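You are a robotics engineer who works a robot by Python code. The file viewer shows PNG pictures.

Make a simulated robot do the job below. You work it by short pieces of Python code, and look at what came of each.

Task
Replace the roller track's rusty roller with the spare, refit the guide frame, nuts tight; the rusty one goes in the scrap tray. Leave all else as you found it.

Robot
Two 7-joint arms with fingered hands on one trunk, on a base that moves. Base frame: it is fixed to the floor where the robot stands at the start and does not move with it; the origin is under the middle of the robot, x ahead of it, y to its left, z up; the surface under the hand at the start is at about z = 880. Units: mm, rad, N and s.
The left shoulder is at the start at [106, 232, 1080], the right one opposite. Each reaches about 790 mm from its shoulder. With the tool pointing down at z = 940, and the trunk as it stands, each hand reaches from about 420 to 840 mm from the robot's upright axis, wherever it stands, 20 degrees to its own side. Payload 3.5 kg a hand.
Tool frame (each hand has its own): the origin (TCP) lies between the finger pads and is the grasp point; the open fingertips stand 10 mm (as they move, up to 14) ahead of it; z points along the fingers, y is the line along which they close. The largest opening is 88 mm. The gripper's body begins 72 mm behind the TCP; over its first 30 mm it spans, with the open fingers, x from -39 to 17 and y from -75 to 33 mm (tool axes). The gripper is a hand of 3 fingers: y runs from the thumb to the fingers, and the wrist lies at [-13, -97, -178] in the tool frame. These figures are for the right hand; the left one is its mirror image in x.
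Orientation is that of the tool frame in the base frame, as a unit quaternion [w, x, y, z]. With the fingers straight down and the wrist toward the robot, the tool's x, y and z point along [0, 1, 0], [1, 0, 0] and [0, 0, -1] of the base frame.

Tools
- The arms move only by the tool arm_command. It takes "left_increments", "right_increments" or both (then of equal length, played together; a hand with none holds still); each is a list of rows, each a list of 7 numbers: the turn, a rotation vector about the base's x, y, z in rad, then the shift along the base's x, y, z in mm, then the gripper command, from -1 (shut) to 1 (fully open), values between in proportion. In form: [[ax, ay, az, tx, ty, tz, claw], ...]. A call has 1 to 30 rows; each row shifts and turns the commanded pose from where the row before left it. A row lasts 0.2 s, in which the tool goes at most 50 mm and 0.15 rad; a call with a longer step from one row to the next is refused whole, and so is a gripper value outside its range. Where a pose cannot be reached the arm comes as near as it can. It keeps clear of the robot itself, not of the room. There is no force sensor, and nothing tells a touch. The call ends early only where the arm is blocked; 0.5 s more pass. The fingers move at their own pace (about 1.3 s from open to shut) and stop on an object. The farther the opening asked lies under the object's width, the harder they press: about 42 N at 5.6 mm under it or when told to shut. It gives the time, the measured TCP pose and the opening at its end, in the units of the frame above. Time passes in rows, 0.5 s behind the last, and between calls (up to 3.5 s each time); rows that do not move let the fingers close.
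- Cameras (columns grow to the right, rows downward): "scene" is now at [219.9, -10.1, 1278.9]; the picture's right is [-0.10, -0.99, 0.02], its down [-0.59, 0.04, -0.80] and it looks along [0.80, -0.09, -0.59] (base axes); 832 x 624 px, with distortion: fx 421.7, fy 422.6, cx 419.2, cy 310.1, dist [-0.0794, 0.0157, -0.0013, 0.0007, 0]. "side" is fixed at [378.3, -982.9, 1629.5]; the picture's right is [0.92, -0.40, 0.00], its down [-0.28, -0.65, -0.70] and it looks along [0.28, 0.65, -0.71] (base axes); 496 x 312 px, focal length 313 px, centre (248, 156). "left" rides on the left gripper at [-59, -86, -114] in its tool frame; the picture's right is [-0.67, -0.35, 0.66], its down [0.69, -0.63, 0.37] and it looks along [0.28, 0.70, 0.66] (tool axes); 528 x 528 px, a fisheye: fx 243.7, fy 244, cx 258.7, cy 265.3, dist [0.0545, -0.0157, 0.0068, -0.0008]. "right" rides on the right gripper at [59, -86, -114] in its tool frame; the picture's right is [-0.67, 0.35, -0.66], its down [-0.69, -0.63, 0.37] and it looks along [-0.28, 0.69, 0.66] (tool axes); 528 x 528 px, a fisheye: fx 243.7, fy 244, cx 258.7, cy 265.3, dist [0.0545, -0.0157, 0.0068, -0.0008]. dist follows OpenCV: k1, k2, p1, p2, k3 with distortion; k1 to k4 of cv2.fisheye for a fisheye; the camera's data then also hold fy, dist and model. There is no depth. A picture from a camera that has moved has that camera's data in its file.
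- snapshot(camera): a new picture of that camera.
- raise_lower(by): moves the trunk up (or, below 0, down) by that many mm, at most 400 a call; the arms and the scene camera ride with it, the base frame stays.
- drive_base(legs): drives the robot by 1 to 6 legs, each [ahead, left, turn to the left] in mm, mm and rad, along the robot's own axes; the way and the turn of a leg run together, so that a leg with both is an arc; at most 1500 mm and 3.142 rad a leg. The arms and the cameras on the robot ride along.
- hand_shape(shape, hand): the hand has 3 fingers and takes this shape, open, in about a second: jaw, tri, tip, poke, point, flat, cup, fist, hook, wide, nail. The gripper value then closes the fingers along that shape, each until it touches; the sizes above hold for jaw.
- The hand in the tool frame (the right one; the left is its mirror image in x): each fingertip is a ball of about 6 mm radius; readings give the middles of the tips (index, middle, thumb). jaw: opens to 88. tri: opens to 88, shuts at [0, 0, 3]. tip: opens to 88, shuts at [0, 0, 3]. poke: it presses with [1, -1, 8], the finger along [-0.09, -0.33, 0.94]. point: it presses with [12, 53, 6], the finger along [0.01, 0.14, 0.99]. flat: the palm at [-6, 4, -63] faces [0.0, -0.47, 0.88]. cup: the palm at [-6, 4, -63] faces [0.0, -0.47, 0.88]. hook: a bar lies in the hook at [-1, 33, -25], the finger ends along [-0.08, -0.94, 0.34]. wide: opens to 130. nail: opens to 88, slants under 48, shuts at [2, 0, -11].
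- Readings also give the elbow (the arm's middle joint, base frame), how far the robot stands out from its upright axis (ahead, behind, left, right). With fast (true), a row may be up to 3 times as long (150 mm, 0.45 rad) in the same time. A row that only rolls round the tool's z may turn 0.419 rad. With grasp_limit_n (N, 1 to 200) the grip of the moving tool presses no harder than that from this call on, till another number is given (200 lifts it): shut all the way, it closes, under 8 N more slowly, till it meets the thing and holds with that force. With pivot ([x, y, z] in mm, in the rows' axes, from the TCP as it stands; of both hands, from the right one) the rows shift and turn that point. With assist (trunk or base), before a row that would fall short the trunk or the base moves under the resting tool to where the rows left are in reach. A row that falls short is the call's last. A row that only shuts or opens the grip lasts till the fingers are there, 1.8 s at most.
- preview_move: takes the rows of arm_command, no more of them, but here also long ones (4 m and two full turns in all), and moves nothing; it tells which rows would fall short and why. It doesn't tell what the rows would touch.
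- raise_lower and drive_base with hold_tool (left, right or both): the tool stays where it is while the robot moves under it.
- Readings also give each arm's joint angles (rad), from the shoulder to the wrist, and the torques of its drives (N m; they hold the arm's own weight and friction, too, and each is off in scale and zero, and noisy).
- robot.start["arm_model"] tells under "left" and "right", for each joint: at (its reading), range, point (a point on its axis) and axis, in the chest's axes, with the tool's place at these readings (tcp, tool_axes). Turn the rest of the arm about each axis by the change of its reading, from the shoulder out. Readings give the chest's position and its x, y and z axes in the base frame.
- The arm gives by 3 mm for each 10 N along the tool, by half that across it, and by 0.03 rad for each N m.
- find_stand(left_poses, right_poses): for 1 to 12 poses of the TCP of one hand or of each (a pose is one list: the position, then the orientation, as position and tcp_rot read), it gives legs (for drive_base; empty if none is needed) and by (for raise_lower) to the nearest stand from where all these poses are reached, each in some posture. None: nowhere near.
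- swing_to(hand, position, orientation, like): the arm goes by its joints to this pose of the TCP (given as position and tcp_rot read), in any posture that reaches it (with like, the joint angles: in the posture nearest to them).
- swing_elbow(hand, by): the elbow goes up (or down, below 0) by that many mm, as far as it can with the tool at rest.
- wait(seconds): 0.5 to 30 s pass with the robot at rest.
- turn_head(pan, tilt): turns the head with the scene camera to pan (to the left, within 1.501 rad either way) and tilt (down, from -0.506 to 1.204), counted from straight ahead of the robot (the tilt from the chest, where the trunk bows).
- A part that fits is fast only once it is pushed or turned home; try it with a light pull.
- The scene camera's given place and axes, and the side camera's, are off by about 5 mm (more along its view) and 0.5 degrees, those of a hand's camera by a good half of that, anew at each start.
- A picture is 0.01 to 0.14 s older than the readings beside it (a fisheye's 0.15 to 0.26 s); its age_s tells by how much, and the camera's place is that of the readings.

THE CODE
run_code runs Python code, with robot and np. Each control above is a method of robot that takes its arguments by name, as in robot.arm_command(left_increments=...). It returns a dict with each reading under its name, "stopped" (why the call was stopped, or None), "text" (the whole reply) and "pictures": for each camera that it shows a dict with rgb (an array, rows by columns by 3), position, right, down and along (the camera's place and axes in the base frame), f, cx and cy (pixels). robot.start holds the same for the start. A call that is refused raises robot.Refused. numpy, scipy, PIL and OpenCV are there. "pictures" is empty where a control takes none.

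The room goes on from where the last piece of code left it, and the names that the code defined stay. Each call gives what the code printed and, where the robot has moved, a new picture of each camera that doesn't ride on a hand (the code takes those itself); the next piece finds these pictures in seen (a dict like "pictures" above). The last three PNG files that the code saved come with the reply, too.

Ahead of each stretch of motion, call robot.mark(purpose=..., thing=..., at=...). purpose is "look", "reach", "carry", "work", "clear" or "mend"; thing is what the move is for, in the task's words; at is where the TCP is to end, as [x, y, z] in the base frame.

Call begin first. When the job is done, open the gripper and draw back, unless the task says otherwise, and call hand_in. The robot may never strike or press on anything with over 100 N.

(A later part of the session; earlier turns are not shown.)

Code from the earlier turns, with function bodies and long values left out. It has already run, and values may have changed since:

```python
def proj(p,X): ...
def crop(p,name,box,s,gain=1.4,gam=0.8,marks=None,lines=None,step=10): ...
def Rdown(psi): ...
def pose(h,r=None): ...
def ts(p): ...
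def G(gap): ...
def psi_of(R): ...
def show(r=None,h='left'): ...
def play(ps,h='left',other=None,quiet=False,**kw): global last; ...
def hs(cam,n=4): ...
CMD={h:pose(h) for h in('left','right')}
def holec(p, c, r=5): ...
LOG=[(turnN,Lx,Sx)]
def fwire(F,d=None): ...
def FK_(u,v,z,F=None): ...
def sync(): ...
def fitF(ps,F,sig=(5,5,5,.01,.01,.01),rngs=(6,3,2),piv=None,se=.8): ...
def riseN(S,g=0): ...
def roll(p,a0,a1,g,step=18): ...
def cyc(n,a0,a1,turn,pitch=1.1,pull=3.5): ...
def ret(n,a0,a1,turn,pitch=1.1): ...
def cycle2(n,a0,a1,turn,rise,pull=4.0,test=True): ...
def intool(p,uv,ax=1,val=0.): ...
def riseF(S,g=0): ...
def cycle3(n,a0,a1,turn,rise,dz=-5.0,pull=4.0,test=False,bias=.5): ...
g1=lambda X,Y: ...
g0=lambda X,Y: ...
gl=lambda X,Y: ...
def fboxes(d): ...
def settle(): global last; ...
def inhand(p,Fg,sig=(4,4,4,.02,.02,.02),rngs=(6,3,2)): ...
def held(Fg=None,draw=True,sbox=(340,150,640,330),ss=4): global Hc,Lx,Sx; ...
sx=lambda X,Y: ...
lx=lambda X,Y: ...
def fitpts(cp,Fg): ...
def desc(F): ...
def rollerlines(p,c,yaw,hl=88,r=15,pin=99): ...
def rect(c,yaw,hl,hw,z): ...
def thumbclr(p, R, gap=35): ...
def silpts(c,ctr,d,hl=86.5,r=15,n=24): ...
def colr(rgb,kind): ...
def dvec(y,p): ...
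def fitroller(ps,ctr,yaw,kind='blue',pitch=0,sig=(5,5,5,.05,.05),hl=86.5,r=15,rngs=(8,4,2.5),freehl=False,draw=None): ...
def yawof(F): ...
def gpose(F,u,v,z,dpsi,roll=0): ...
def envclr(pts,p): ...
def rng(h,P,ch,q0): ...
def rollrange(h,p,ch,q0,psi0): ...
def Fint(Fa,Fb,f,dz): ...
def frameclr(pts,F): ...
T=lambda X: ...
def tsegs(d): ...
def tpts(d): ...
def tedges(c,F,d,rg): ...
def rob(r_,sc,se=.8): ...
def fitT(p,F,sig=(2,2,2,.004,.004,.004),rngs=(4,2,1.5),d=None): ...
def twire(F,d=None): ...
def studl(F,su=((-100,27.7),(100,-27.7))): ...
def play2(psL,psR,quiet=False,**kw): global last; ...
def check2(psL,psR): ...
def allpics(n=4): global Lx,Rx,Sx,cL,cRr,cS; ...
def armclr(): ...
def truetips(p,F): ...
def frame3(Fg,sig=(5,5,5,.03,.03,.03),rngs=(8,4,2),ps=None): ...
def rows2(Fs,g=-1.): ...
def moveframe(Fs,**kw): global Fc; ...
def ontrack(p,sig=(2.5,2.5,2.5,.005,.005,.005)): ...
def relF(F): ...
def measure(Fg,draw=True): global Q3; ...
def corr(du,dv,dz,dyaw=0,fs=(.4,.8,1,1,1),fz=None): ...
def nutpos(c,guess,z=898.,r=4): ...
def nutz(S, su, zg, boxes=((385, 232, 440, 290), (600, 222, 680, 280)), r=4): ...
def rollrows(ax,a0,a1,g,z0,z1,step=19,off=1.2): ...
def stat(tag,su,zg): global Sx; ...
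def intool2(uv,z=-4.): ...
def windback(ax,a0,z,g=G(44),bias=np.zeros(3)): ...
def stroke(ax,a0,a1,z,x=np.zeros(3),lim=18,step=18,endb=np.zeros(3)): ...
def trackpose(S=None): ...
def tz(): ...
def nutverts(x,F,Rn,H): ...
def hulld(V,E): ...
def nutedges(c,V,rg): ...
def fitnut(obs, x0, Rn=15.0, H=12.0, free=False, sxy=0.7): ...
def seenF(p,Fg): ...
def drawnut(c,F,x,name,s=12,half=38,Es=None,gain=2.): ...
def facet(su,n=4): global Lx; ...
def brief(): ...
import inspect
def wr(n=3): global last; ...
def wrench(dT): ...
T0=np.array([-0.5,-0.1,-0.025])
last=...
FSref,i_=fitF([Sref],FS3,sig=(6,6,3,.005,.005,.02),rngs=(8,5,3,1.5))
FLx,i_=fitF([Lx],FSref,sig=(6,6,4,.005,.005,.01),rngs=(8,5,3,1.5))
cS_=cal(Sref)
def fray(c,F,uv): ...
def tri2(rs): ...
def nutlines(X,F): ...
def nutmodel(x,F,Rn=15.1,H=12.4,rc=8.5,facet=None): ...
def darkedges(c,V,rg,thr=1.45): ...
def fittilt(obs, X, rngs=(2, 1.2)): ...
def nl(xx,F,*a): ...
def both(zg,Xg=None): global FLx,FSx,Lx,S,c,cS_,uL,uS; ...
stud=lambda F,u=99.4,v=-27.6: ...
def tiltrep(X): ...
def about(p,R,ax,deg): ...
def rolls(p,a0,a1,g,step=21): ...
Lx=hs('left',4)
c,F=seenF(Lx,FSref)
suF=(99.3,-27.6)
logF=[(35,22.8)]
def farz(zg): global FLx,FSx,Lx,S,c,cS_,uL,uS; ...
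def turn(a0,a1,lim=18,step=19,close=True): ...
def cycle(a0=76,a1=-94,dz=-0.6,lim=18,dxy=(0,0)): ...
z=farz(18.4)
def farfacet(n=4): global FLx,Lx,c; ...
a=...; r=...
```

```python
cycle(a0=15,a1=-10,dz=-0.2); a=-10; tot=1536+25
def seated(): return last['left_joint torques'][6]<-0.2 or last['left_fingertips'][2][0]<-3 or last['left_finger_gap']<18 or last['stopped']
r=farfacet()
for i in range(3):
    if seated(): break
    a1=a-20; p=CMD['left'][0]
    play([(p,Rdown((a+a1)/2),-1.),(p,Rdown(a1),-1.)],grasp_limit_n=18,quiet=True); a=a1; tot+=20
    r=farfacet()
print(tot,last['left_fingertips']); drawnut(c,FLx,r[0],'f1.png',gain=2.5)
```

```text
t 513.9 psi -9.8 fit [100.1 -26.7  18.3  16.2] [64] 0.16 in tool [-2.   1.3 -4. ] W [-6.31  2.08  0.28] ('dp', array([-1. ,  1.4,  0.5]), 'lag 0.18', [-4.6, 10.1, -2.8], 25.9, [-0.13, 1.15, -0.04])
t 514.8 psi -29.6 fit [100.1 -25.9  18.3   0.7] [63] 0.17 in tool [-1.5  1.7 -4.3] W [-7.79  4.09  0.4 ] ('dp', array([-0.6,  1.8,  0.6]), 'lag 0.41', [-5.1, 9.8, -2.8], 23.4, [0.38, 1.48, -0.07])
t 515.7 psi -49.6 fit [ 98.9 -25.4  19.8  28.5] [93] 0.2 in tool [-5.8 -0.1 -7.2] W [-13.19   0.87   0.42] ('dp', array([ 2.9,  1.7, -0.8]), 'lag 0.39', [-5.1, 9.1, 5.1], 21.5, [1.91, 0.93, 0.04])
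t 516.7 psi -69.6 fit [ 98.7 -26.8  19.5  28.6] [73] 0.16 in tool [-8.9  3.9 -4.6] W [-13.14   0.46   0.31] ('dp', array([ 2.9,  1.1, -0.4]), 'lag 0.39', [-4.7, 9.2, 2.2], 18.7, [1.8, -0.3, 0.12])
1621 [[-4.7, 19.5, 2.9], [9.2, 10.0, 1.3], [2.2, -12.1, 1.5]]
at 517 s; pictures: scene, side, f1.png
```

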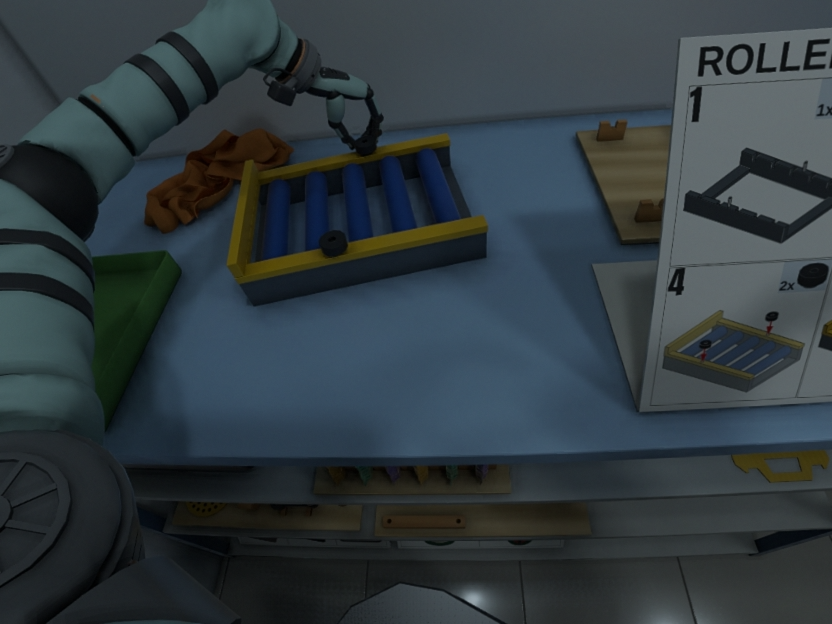

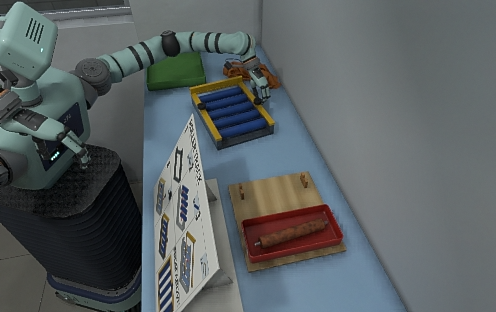

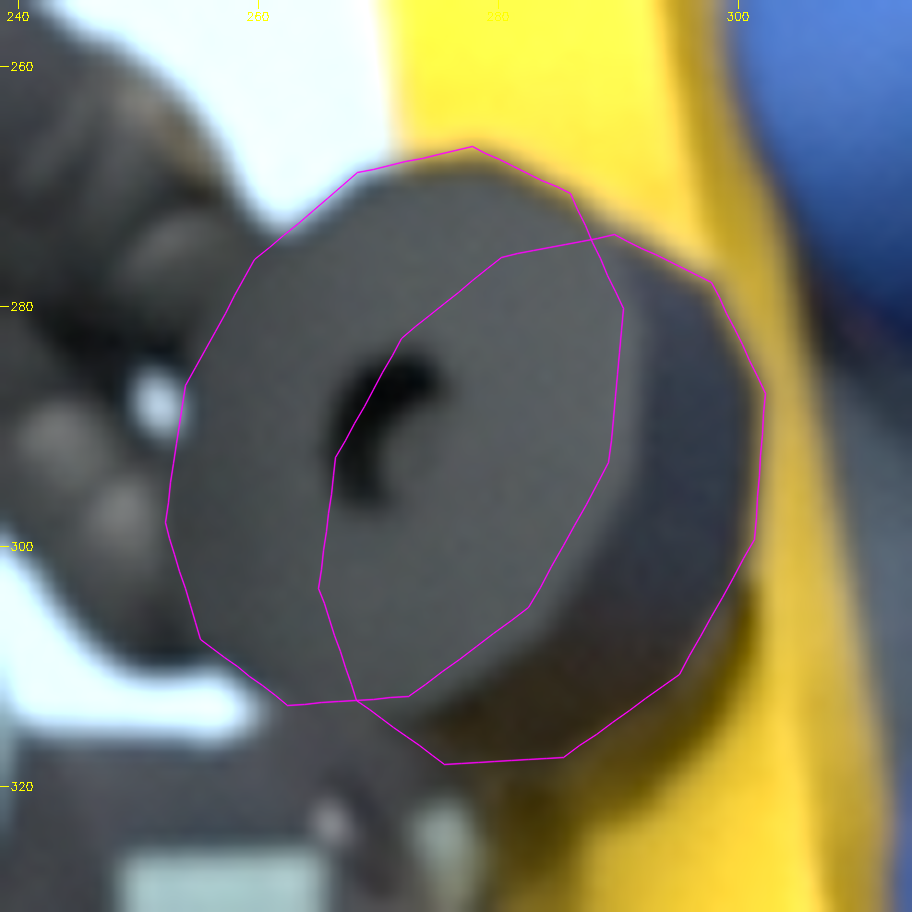

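```python
p,R=CMD['left']
play([(p,R,G(46)),(p,R,G(46))],quiet=True); show()
S=hs('scene',4); FS4,i_=fitF([S],FSref,sig=(8,8,1,.003,.003,.04),rngs=(9,6,3,1.5)); print(FS4[0],yawof(FS4),i_['n'],i_['med'],'far nut',FK_(*suF,18,FS4),'before',FK_(*suF,18,FSref))
Lx=hs('left',5); c,FLx=seenF(Lx,FS4); r=fitnut([(c,FLx)],np.array([suF[0],suF[1]+.8,18.5]),15.32,12.9,sxy=.5); p,R=pose('left'); print(r[:3],'in tool',R.T@(FK_(*r[0][:3],FLx)-p),FK_(*r[0][:3],FLx))
uL=holec(Lx,proj(c,FK_(*r[0][:3],FLx))[0],9); print(uL,intool2(uL))
drawnut(c,FLx,r[0],'f1.png',gain=2.5)
```

```text
t 518.9 left p [ 798.8 -101.5  948.8] psi -69.9 dp [ 0.  -1.3  0.5] dr [-0.21 -0.15  0.15] gap 45.6 stop None
   tips [[-5.5, 29.0, 3.2], [8.7, 29.0, 3.5], [0.0, -30.2, 2.1]] q [1.398, 1.384, -0.963, 1.175, 2.253, -1.302, -0.138] elb [550.8, 174.2, 1093.6] tq [17.5, 7.38, 6.08, -1.04, 0.13, 0.56, 0.03] chest [74.8, -71.7, 1069.7]
[694.02 -78.54 935.21] 0.8910728130788695 [245] 0.1281373768705693 far nut [ 793.73 -104.65  953.19] before [ 799.92 -100.38  953.2 ]
(array([ 99.41, -26.97,  19.18,   0.12,  15.32,  12.9 ]), [99], 0.29) in tool [-6.37  2.75 -5.07] [ 793.76 -106.25  953.88]
[267.13 290.41] [-6.48  3.73 -4.  ]
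at 519 s; pictures: scene, side, f1.png
```

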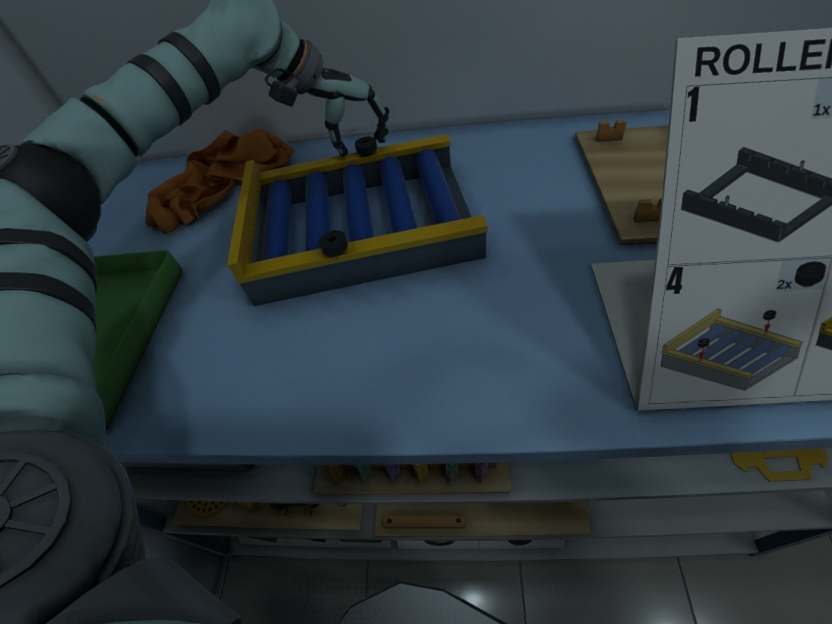

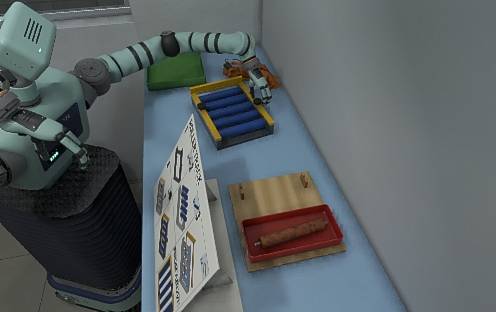

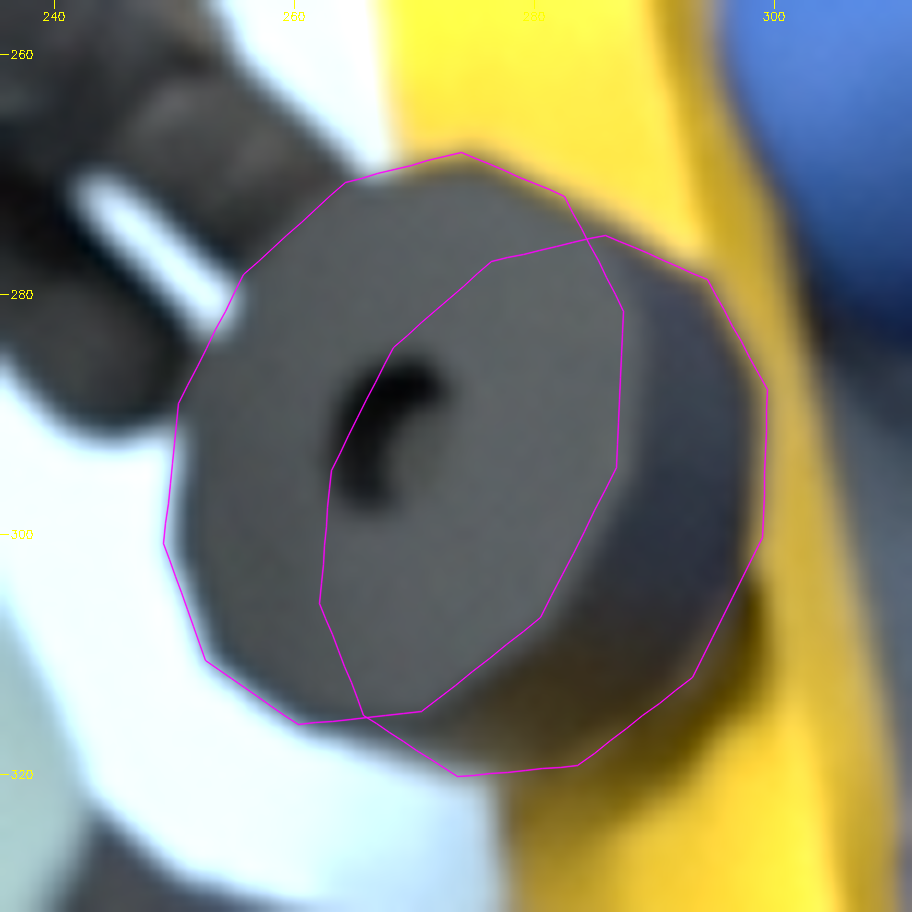

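```python
p,R=CMD['left']; axF=p+R@np.array([-6.4,3.1,0]); R2=Rdown(-25); q=axF-R2@[1.2,0,0]; q[2]=p[2]+0.3
robot.mark(purpose='work',thing='far nut: tighten it',at=[float(v) for v in q])
rows=[(p+(q-p)*.5,Rdown(-66),G(46)),(q,Rdown(-58),G(46))]+rolls(q,-58,-25,G(46),16)
play(rows+[rows[-1]]); FSref=FS4
T0=np.array(last['left_joint torques'][4:]); r=farfacet(5); uL=holec(Lx,(261,304),9); print(uL,intool2(uL)); drawnut(c,FLx,r[0],'f1.png',gain=2.5)
```

```text
t 520.8 left p [ 791.5 -106.5  948.5] psi -24.8 dp [-1.84 -0.11 -0.1 ] dr [ 0.03 -0.25  0.25] gap 45.6 stop None
   tips [[-5.5, 29.0, 3.2], [8.7, 29.0, 3.5], [0.0, -30.2, 2.1]] q [1.543, 1.461, -1.203, 1.517, 1.655, -1.257, 1.091] elb [542.6, 181.7, 1126.3] tq [16.12, 6.61, 6.76, -1.71, -0.28, 0.51, 0.06] chest [74.1, -70.7, 1070.5]
t 520.8 psi -24.8 fit [100.3 -27.6  17.9  29.9] [103] 0.15 in tool [ 2.1  0.5 -4.2] W [-0. -0. -0.] ('dp', array([-1.8, -0.1, -0.1]), 'lag 0.25', [-5.5, 8.7, 0.0], 45.6, [-0.28, 0.51, 0.06])
[263.04 305.02] [ 0.47 -2.44 -4.  ]
at 521 s; pictures: scene, side, f1.png
```

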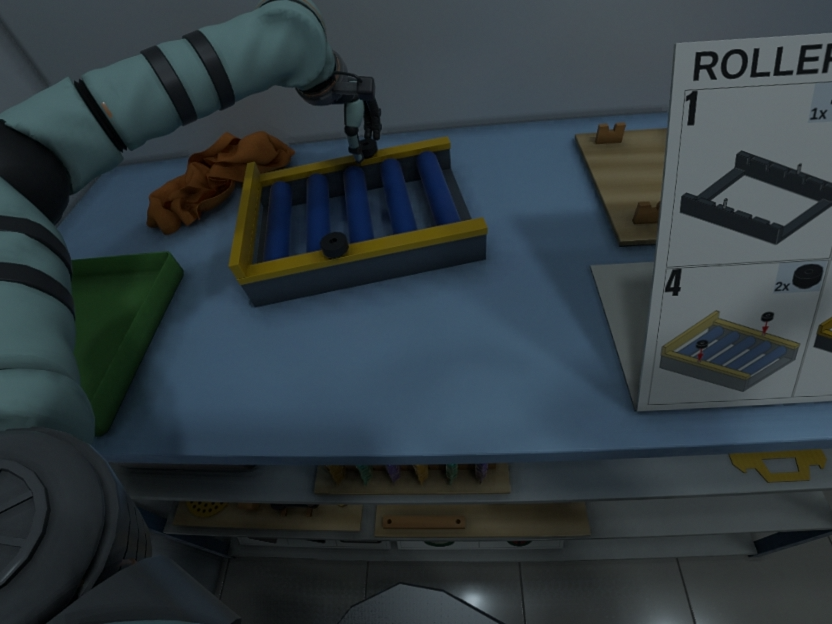

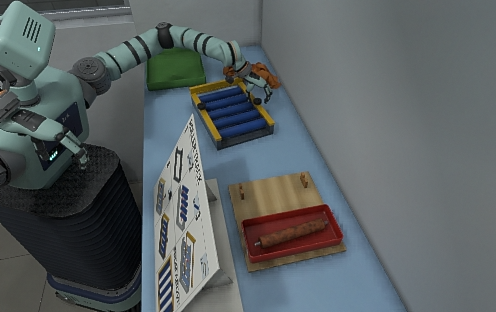

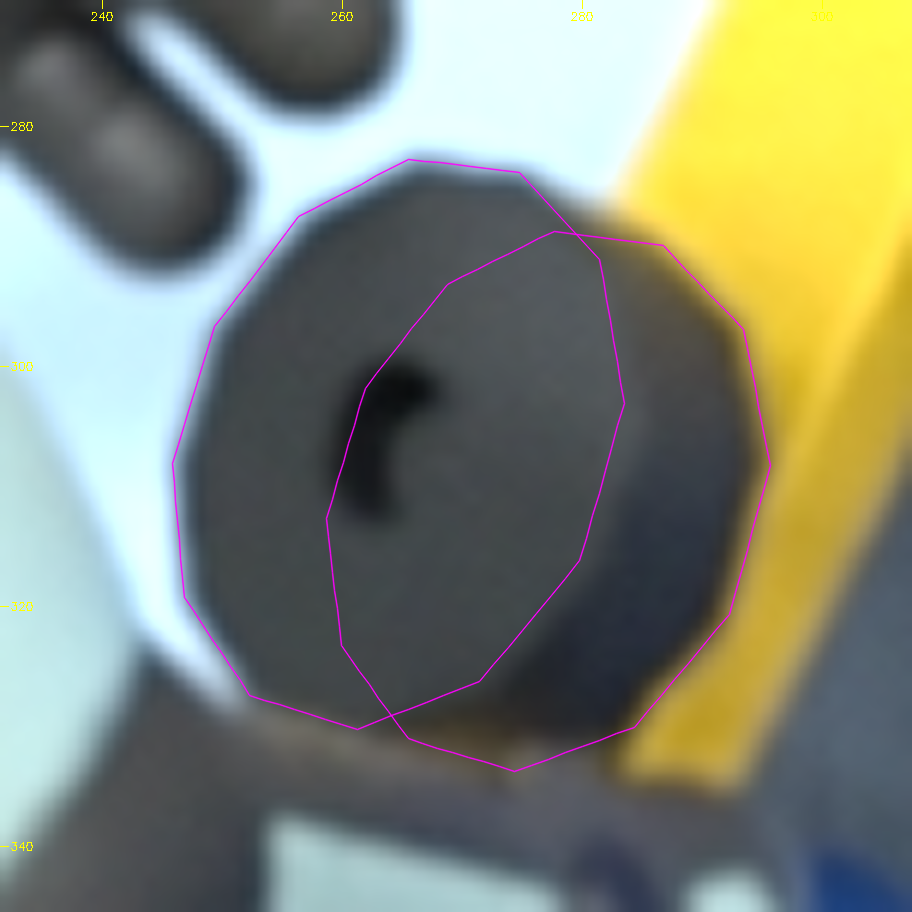

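```python
p=CMD['left'][0]
play([(p,Rdown(-25),-1.)]+[(p,Rdown(a),-1.) for a in (-31,-41,-51,-51)],grasp_limit_n=18,quiet=True)
r=farfacet(4); print(last['left_fingertips'],FLx[0]); drawnut(c,FLx,r[0],'f1.png',gain=2.5)
```

```text
t 523.0 psi -50.5 fit [ 99.7 -27.1  18.7  28.8] [51] 0.13 in tool [ 2.8  1.4 -2.9] W [0.35 2.65 0.25] ('dp', array([-2. , -0.8,  1.7]), 'lag 0.52', [-4.7, 8.7, -4.3], 25.4, [-0.35, 0.82, -0.12])
[[-4.7, 17.1, 3.3], [8.7, 14.9, 2.2], [-4.3, -20.0, 1.6]] [694.18 -81.29 934.5 ]
at 523 s; pictures: scene, side, f1.png
```

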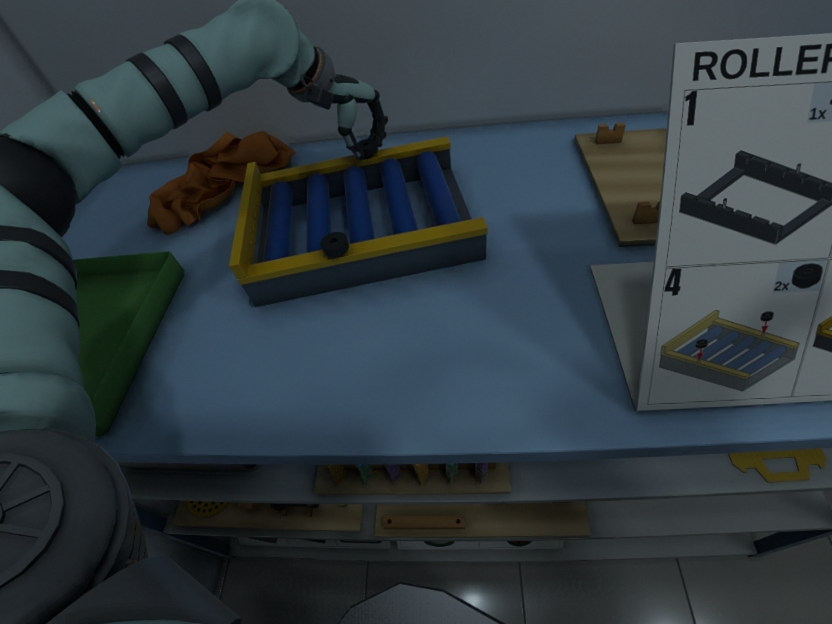

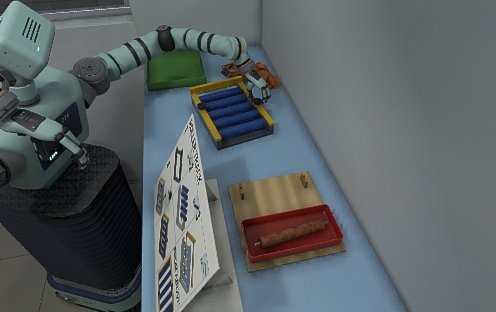

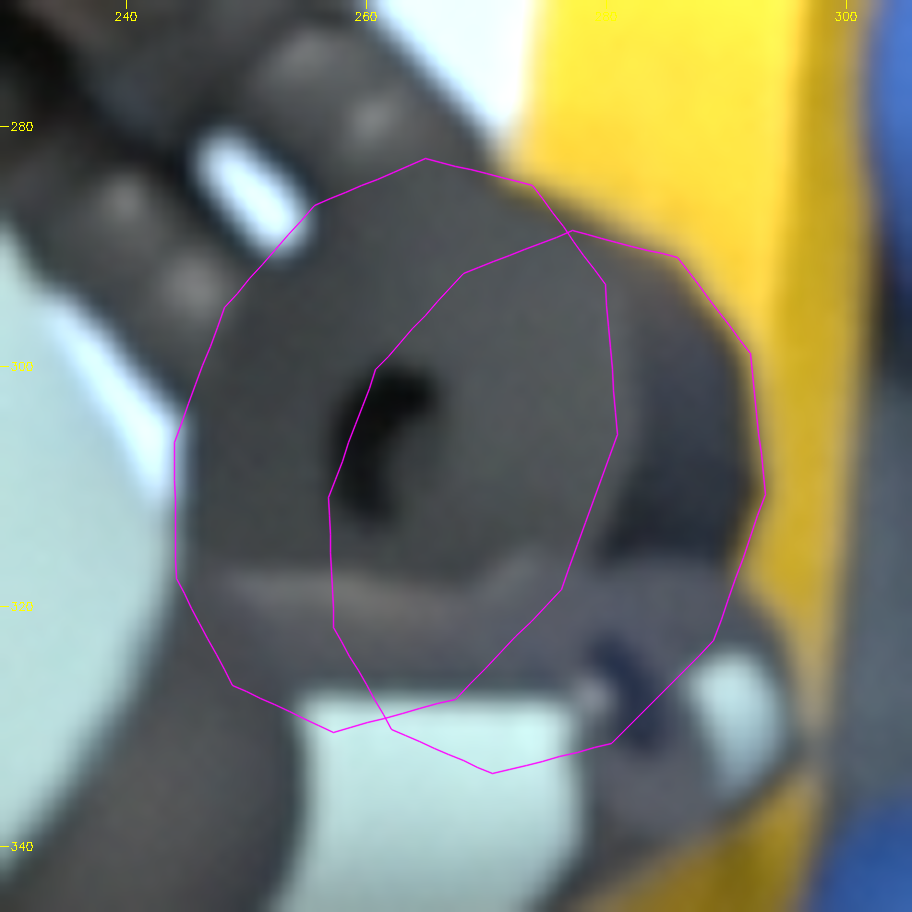

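```python
p=CMD['left'][0]
play([(p,Rdown(a),-1.) for a in (-56,-60)],grasp_limit_n=18,quiet=True)
r=farfacet(4); print(last['left_fingertips'],FLx[0]); drawnut(c,FLx,r[0],'f1.png',gain=2.5)
```

```text
t 523.8 psi -59.6 fit [ 99.9 -26.6  18.2   0.7] [53] 0.18 in tool [ 2.6 -0.8 -2.8] W [2.27 3.84 0.39] ('dp', array([-2.2, -1.1,  1.5]), 'lag 0.38', [-4.7, 9.3, -3.9], 24.7, [-0.55, 0.9, -0.28])
[[-4.7, 17.1, 3.3], [9.3, 17.1, 2.2], [-3.9, -19.2, 2.2]] [692.99 -78.53 935.31]
at 524 s; pictures: scene, side, f1.png
```

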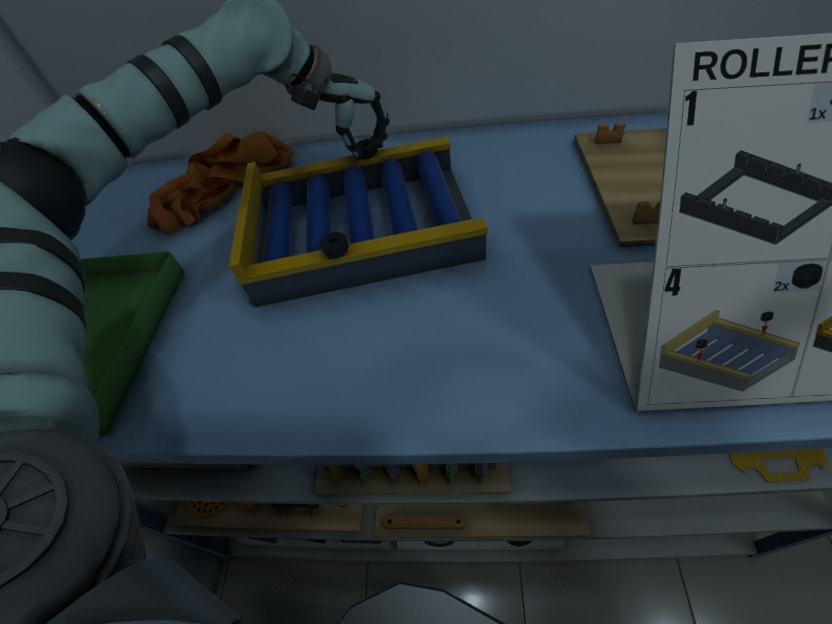

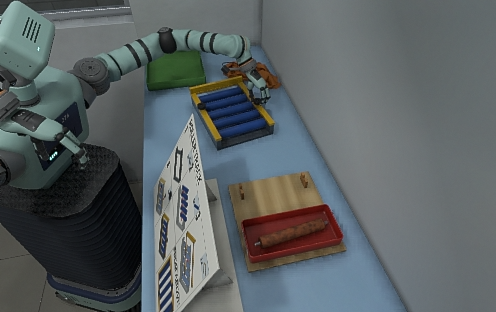

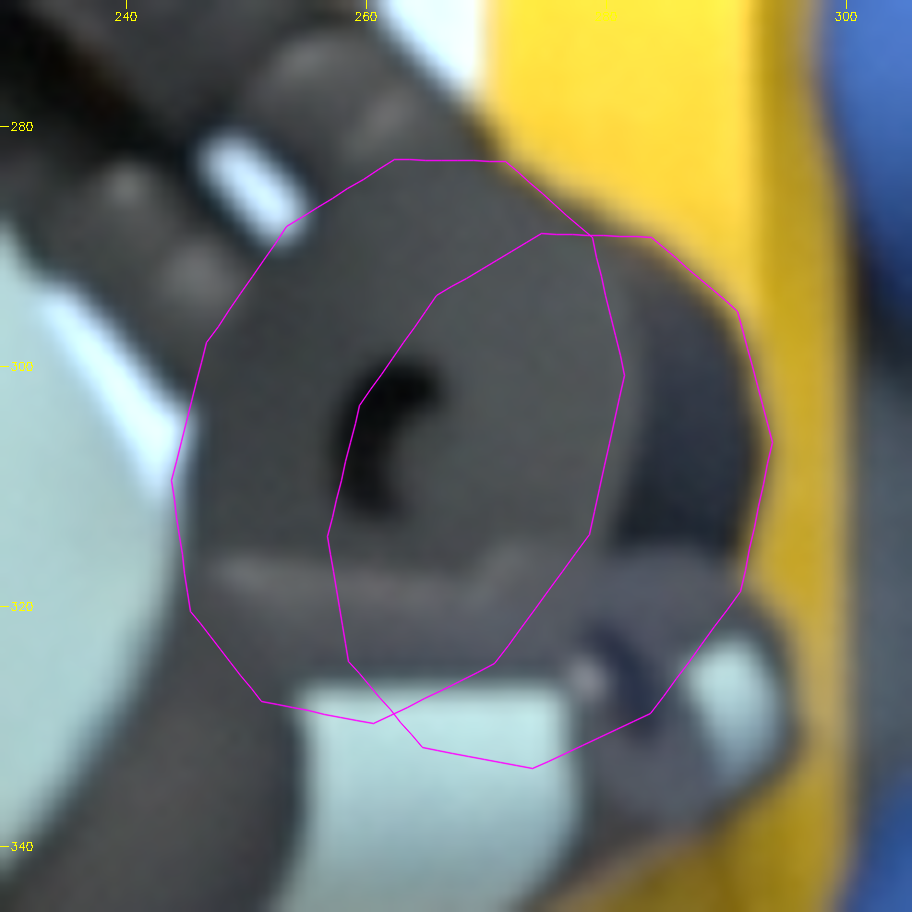

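```python
p,R=CMD['left']; q=p+R@[1.3,0,0]
play([(q,R,-1.),(q,R,-1.)]+[(q,Rdown(a),-1.) for a in (-65,-69)],grasp_limit_n=28,quiet=True)
T0=np.array([0.0,0.55,0.04])
r=farfacet(4); print(last['left_fingertips'],FLx[0]); drawnut(c,FLx,r[0],'f1.png',gain=2.5)
```

```text
t 525.0 psi -68.7 fit [ 99.6 -27.2  18.8  26. ] [51] 0.27 in tool [ 3.9 -0.4 -4.2] W [13.17  6.67  0.28] ('dp', array([-4. , -1.6,  2. ]), 'lag 0.32', [-6.3, 9.0, -5.8], 21.2, [-1.81, 1.5, -0.51])
[[-6.3, 14.5, 2.9], [9.0, 16.4, 2.4], [-5.8, -19.8, 1.4]] [694.37 -78.27 935.91]
at 525 s; pictures: scene, side, f1.png
```

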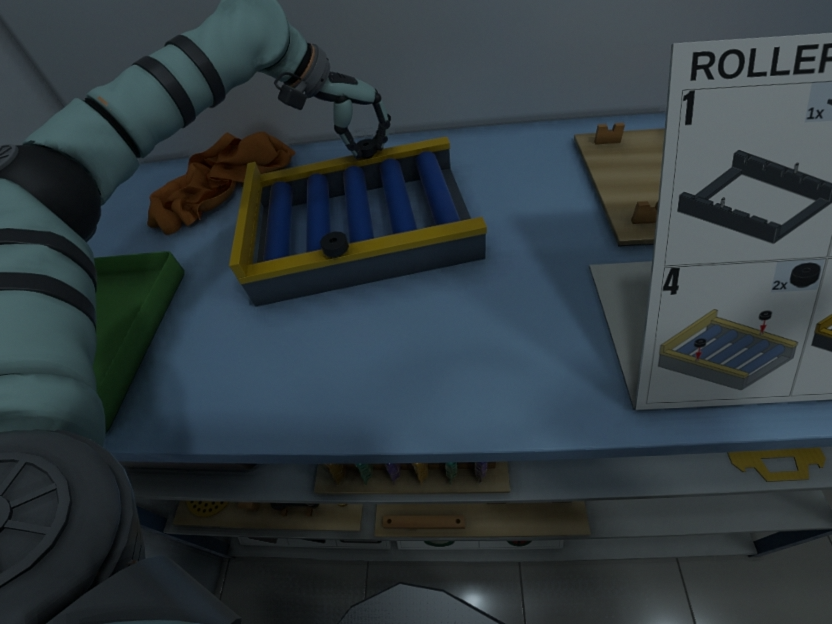

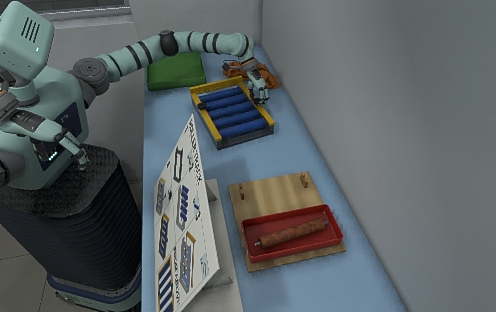

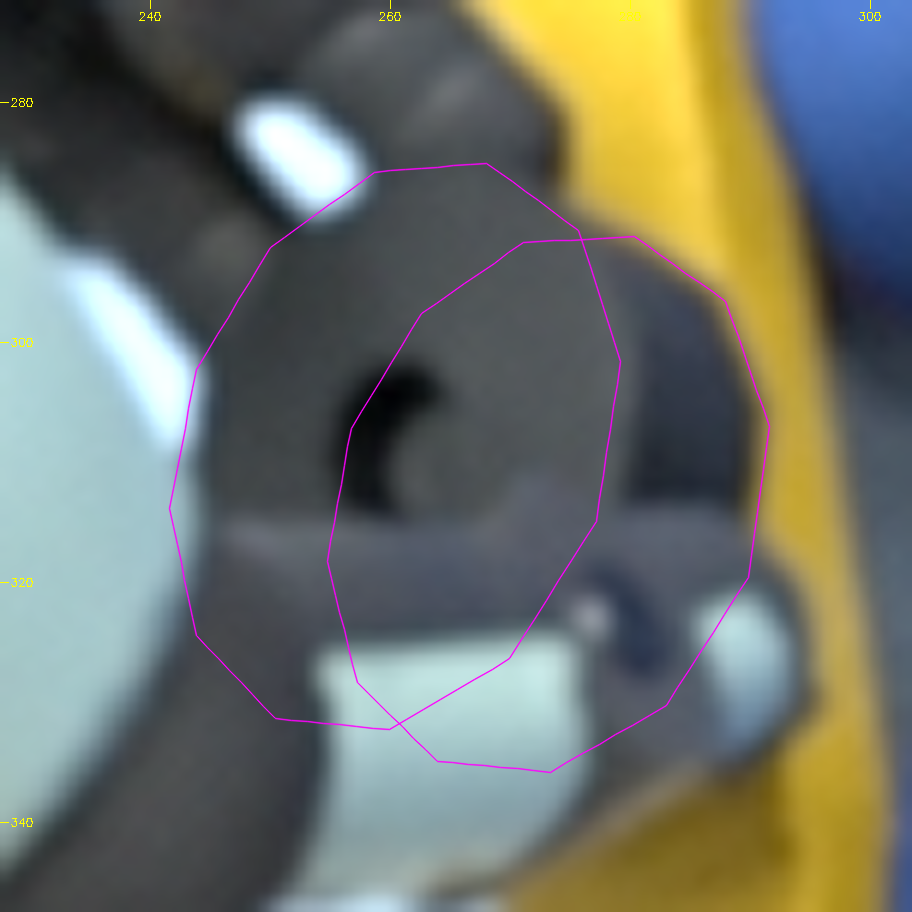

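```python
p,R=CMD['left']
play([(p,R,G(46)),(p,R,G(46))],quiet=True); show()
S=hs('scene',4); FS4,i_=fitF([S],FSref,sig=(8,8,1,.003,.003,.04),rngs=(9,6,3,1.5)); print(FS4[0],yawof(FS4),'far nut',FK_(*suF,18,FS4),'before',FK_(*suF,18,FSref)); FSref=FS4
r=farfacet(6); uL=holec(Lx,proj(c,FK_(*r[0][:3],FLx))[0],9); print(uL,intool2(uL)); drawnut(c,FLx,r[0],'f1.png',gain=2.5)
```

```text
t 526.6 left p [ 794.2 -105.4  948.8] psi -68.9 dp [-0.26  0.34  0.2 ] dr [-0.25  0.07  0.09] gap 45.9 stop None
   tips [[-5.1, 29.0, 2.7], [9.2, 29.1, 2.7], [-0.1, -30.4, 3.0]] q [1.398, 1.384, -0.976, 1.201, 2.234, -1.279, -0.103] elb [549.9, 173.4, 1096.5] tq [17.14, 7.63, 6.1, -1.31, 0.17, 0.58, 0.0] chest [72.8, -72.2, 1072.3]
[694.51 -78.38 935.25] 0.9407697780904785 far nut [ 794.24 -104.4   953.2 ] before [ 793.73 -104.65  953.19]
t 526.6 psi -68.9 fit [ 99.9 -27.6  18.4  27.1] [104] 0.22 in tool [ 0.3  0.3 -3.5] W [-0.76  0.44  0.08] ('dp', array([-0.3,  0.3,  0.2]), 'lag 0.09', [-5.1, 9.2, -0.1], 45.9, [0.17, 0.58, 0.0])
[262.47 302.54] [ 0.08 -0.73 -4.  ]
at 527 s; pictures: scene, side, f1.png
```

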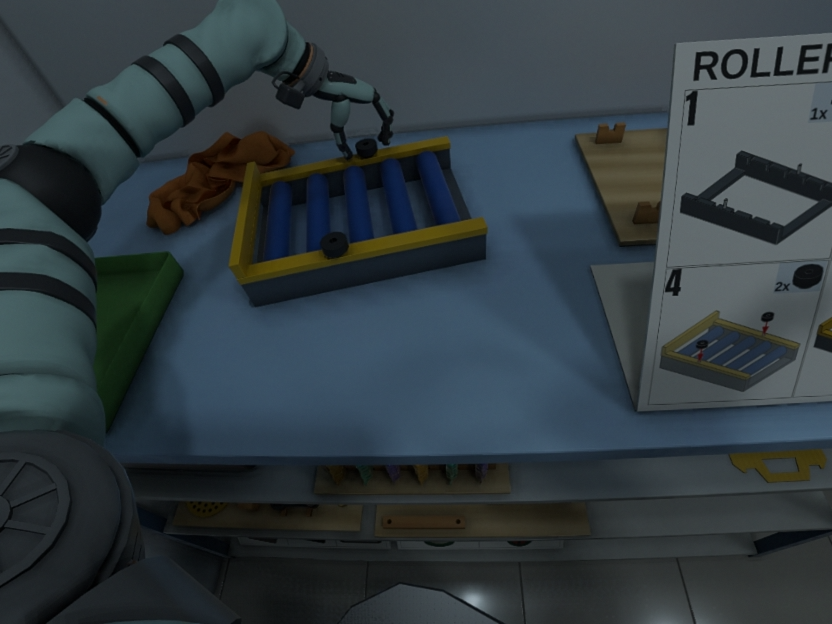

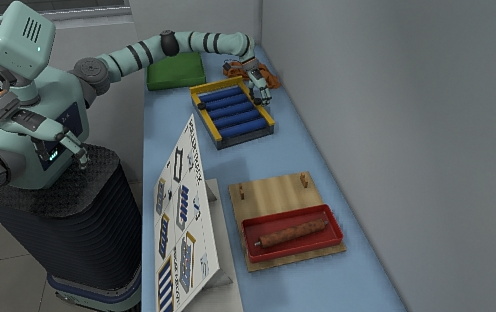

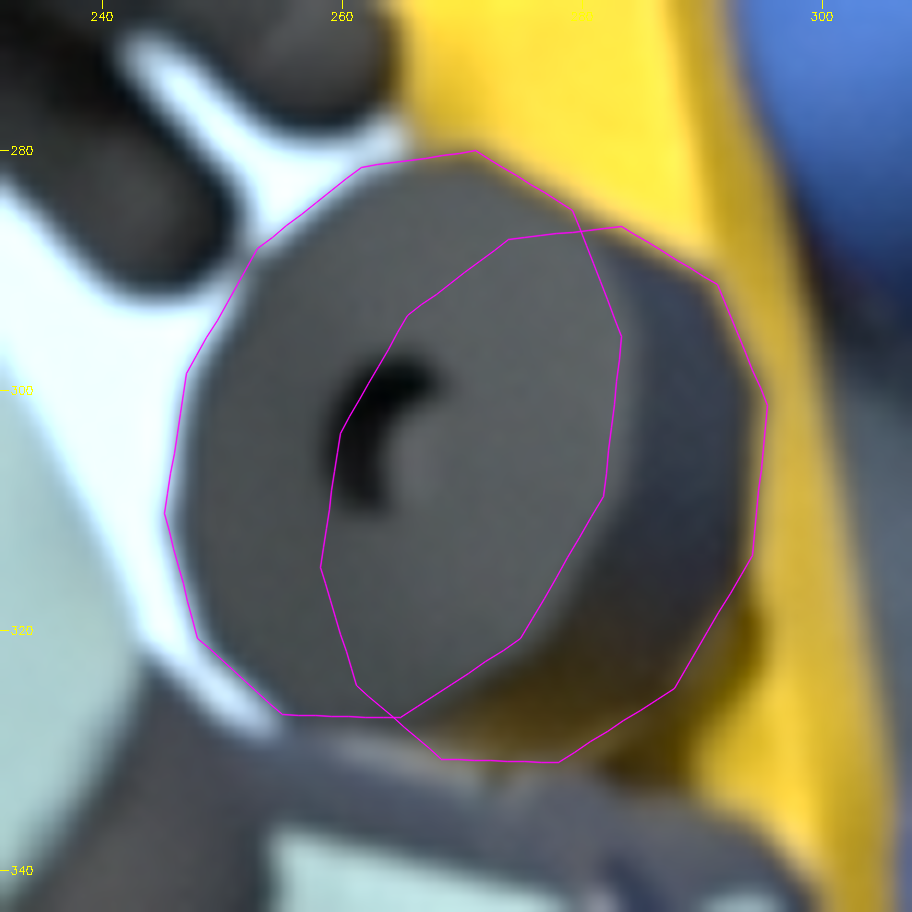

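```python
import types
fs=[k for k,v in globals().items() if isinstance(v,types.FunctionType)]
print(fs)
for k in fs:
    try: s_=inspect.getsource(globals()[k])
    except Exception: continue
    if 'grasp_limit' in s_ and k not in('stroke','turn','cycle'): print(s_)
print([(e[0],round(psi_of(e[1]['tool'][1]),1)) for e in LOG])
for nm in('L1','L2','La','Lb','Lrel','SF0'):
    v=globals()[nm]; print(nm,v.get('tool') and (v['tool'][0],round(psi_of(v['tool'][1]),1)))
```

```text
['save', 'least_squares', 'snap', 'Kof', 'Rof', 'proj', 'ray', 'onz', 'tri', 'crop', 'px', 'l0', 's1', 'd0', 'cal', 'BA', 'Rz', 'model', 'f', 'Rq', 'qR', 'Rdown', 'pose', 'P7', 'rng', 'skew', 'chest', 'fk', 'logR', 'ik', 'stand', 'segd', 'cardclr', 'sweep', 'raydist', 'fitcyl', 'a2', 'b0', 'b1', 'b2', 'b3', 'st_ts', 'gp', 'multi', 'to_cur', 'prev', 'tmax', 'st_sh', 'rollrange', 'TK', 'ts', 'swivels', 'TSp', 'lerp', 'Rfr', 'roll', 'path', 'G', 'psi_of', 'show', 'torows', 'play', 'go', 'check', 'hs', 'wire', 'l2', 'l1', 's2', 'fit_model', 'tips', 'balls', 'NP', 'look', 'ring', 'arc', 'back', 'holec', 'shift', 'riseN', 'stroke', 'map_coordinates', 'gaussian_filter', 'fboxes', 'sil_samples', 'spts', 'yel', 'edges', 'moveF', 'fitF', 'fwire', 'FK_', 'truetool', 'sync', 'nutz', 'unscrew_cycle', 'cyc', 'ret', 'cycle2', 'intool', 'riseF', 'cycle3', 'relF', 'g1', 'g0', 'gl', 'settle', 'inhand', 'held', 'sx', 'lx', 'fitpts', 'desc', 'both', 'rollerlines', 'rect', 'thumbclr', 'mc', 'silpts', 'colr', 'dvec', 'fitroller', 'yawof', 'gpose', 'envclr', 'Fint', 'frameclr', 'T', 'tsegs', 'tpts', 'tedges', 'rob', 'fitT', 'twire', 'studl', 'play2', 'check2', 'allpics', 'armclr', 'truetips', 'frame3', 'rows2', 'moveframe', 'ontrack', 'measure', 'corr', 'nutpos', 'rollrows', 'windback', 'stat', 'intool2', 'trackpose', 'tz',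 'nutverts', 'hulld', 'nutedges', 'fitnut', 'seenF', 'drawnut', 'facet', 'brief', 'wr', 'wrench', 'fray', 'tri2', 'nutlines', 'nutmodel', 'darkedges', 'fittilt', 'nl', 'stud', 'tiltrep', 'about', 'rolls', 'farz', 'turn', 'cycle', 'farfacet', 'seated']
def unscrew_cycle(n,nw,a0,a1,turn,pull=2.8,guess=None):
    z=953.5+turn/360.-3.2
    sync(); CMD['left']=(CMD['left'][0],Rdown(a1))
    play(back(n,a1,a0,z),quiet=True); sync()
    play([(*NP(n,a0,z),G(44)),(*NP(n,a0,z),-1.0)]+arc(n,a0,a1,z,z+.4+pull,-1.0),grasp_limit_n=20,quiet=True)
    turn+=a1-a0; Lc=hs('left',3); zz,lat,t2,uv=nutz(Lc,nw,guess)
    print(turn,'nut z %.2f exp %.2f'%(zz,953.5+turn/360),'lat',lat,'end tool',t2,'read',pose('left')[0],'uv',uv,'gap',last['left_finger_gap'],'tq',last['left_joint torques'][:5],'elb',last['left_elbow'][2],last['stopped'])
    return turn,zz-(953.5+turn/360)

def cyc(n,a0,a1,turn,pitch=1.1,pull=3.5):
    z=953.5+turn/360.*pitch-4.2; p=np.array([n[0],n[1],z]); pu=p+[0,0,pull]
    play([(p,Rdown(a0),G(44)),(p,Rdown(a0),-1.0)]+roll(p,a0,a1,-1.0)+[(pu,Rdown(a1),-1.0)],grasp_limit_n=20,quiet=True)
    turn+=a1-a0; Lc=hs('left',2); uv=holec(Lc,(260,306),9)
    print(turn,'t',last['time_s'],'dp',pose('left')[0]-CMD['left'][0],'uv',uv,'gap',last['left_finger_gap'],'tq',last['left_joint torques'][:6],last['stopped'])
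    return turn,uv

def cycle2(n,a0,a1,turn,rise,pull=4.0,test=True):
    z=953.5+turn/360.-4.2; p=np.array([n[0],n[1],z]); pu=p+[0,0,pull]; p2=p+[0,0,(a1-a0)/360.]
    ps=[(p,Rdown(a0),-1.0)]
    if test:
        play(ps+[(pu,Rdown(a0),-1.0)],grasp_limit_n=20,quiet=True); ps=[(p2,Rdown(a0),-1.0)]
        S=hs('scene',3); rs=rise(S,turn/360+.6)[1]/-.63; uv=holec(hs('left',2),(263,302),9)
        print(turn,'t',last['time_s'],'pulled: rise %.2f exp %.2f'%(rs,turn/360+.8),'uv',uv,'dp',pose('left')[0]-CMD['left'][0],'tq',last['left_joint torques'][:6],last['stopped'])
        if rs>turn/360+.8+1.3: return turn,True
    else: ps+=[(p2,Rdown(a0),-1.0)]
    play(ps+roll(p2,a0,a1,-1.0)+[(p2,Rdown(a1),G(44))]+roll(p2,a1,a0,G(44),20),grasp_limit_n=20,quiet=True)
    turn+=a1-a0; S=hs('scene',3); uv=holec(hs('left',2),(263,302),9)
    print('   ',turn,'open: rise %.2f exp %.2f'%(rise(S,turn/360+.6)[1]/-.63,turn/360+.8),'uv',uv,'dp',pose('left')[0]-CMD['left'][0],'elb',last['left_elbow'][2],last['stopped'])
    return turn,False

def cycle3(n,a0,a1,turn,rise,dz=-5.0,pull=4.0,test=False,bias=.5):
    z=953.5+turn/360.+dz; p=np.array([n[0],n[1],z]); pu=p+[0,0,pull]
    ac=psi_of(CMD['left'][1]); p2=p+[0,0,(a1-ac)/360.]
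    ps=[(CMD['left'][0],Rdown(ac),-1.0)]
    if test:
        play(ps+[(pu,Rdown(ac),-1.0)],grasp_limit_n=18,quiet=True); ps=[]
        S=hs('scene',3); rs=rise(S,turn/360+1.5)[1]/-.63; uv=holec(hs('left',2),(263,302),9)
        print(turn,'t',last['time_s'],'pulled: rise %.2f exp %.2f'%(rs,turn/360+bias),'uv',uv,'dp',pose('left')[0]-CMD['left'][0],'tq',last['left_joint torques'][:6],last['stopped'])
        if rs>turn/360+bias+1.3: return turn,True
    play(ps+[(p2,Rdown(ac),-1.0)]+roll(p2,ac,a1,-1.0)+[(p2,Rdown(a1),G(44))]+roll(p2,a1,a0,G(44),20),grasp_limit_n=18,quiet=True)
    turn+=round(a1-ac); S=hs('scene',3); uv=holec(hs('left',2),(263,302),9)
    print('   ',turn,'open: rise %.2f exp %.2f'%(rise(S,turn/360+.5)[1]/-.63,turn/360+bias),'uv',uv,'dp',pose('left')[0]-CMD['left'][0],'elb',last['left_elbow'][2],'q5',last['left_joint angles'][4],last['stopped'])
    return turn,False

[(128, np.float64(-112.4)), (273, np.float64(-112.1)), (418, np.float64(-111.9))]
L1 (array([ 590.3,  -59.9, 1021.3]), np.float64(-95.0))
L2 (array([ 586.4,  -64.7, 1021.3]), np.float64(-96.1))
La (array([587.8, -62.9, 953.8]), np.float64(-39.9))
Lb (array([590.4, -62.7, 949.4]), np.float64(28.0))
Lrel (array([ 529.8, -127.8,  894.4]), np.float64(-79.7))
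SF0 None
at 527 s; pictures: none, as the robot has not moved
```

```python
p,R=CMD['left']; ax=p+R@[0.2,-0.2,0]; q=ax-Rdown(-45)@[0.5,0,0]; q[2]=p[2]-1.0
rows=[(q,Rdown(-62),G(42))]+rolls(q,-62,-25,G(42),19)+[(q,Rdown(-25),-1.)]+[(q,Rdown(a),-1.) for a in (-32,-43,-54,-59)]
play(rows,grasp_limit_n=20,quiet=True); a=-59; rec=[]
for i in range(3):
    W=wrench(np.array(last['left_joint torques'][4:])-T0); rec.append((a,W.round(2),brief()))
    if W[2]>0.45 or abs(W[0])>7 or last['left_finger_gap']<19 or i==2: break
    a-=7; play([(q,Rdown(a),-1.)],grasp_limit_n=20,quiet=True)
play([(q,Rdown(a),G(46)),(q,Rdown(a),G(46))],quiet=True)
for x in rec: print(x)
S=hs('scene',4); FS4,i_=fitF([S],FSref,sig=(8,8,1,.003,.003,.04),rngs=(9,6,3,1.5)); print(FS4[0],yawof(FS4),'far nut',FK_(*suF,18,FS4),'before',FK_(*suF,18,FSref)); FSref=FS4
r=farfacet(6); drawnut(c,FLx,r[0],'f1.png',gain=2.5)
```

```text
(-59, array([-3.6 ,  1.26,  0.36]), ('dp', array([ 1.5, -0.3,  0.9]), 'lag 0.32', [-5.3, 8.8, -6.5], 22.6, [0.71, 0.76, -0.13]))
(-66, array([-1.43,  3.15,  0.39]), ('dp', array([0.8, 0.2, 0.1]), 'lag 0.49', [-5.3, 10.0, -4.5], 21.8, [0.46, 0.9, -0.2]))
(-73, array([-0.33,  4.3 ,  0.49]), ('dp', array([ 0.7, -0.2,  0.3]), 'lag 0.95', [-5.4, 10.0, -4.5], 21.6, [0.45, 0.98, -0.3]))
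[694.53 -78.41 935.18] 0.9235414890121645 far nut [ 794.25 -104.46  953.17] before [ 794.24 -104.4   953.2 ]
t 532.7 psi -72.9 fit [100.  -27.7  18.1  19.7] [102] 0.18 in tool [-0.1 -1.8 -4.9] W [-0.92  0.27  0.05] ('dp', array([ 0.3, -1.6,  0.1]), 'lag 0.14', [-6.0, 8.9, -0.6], 45.8, [0.18, 0.55, 0.03])
at 533 s; pictures: scene, side, f1.png
```

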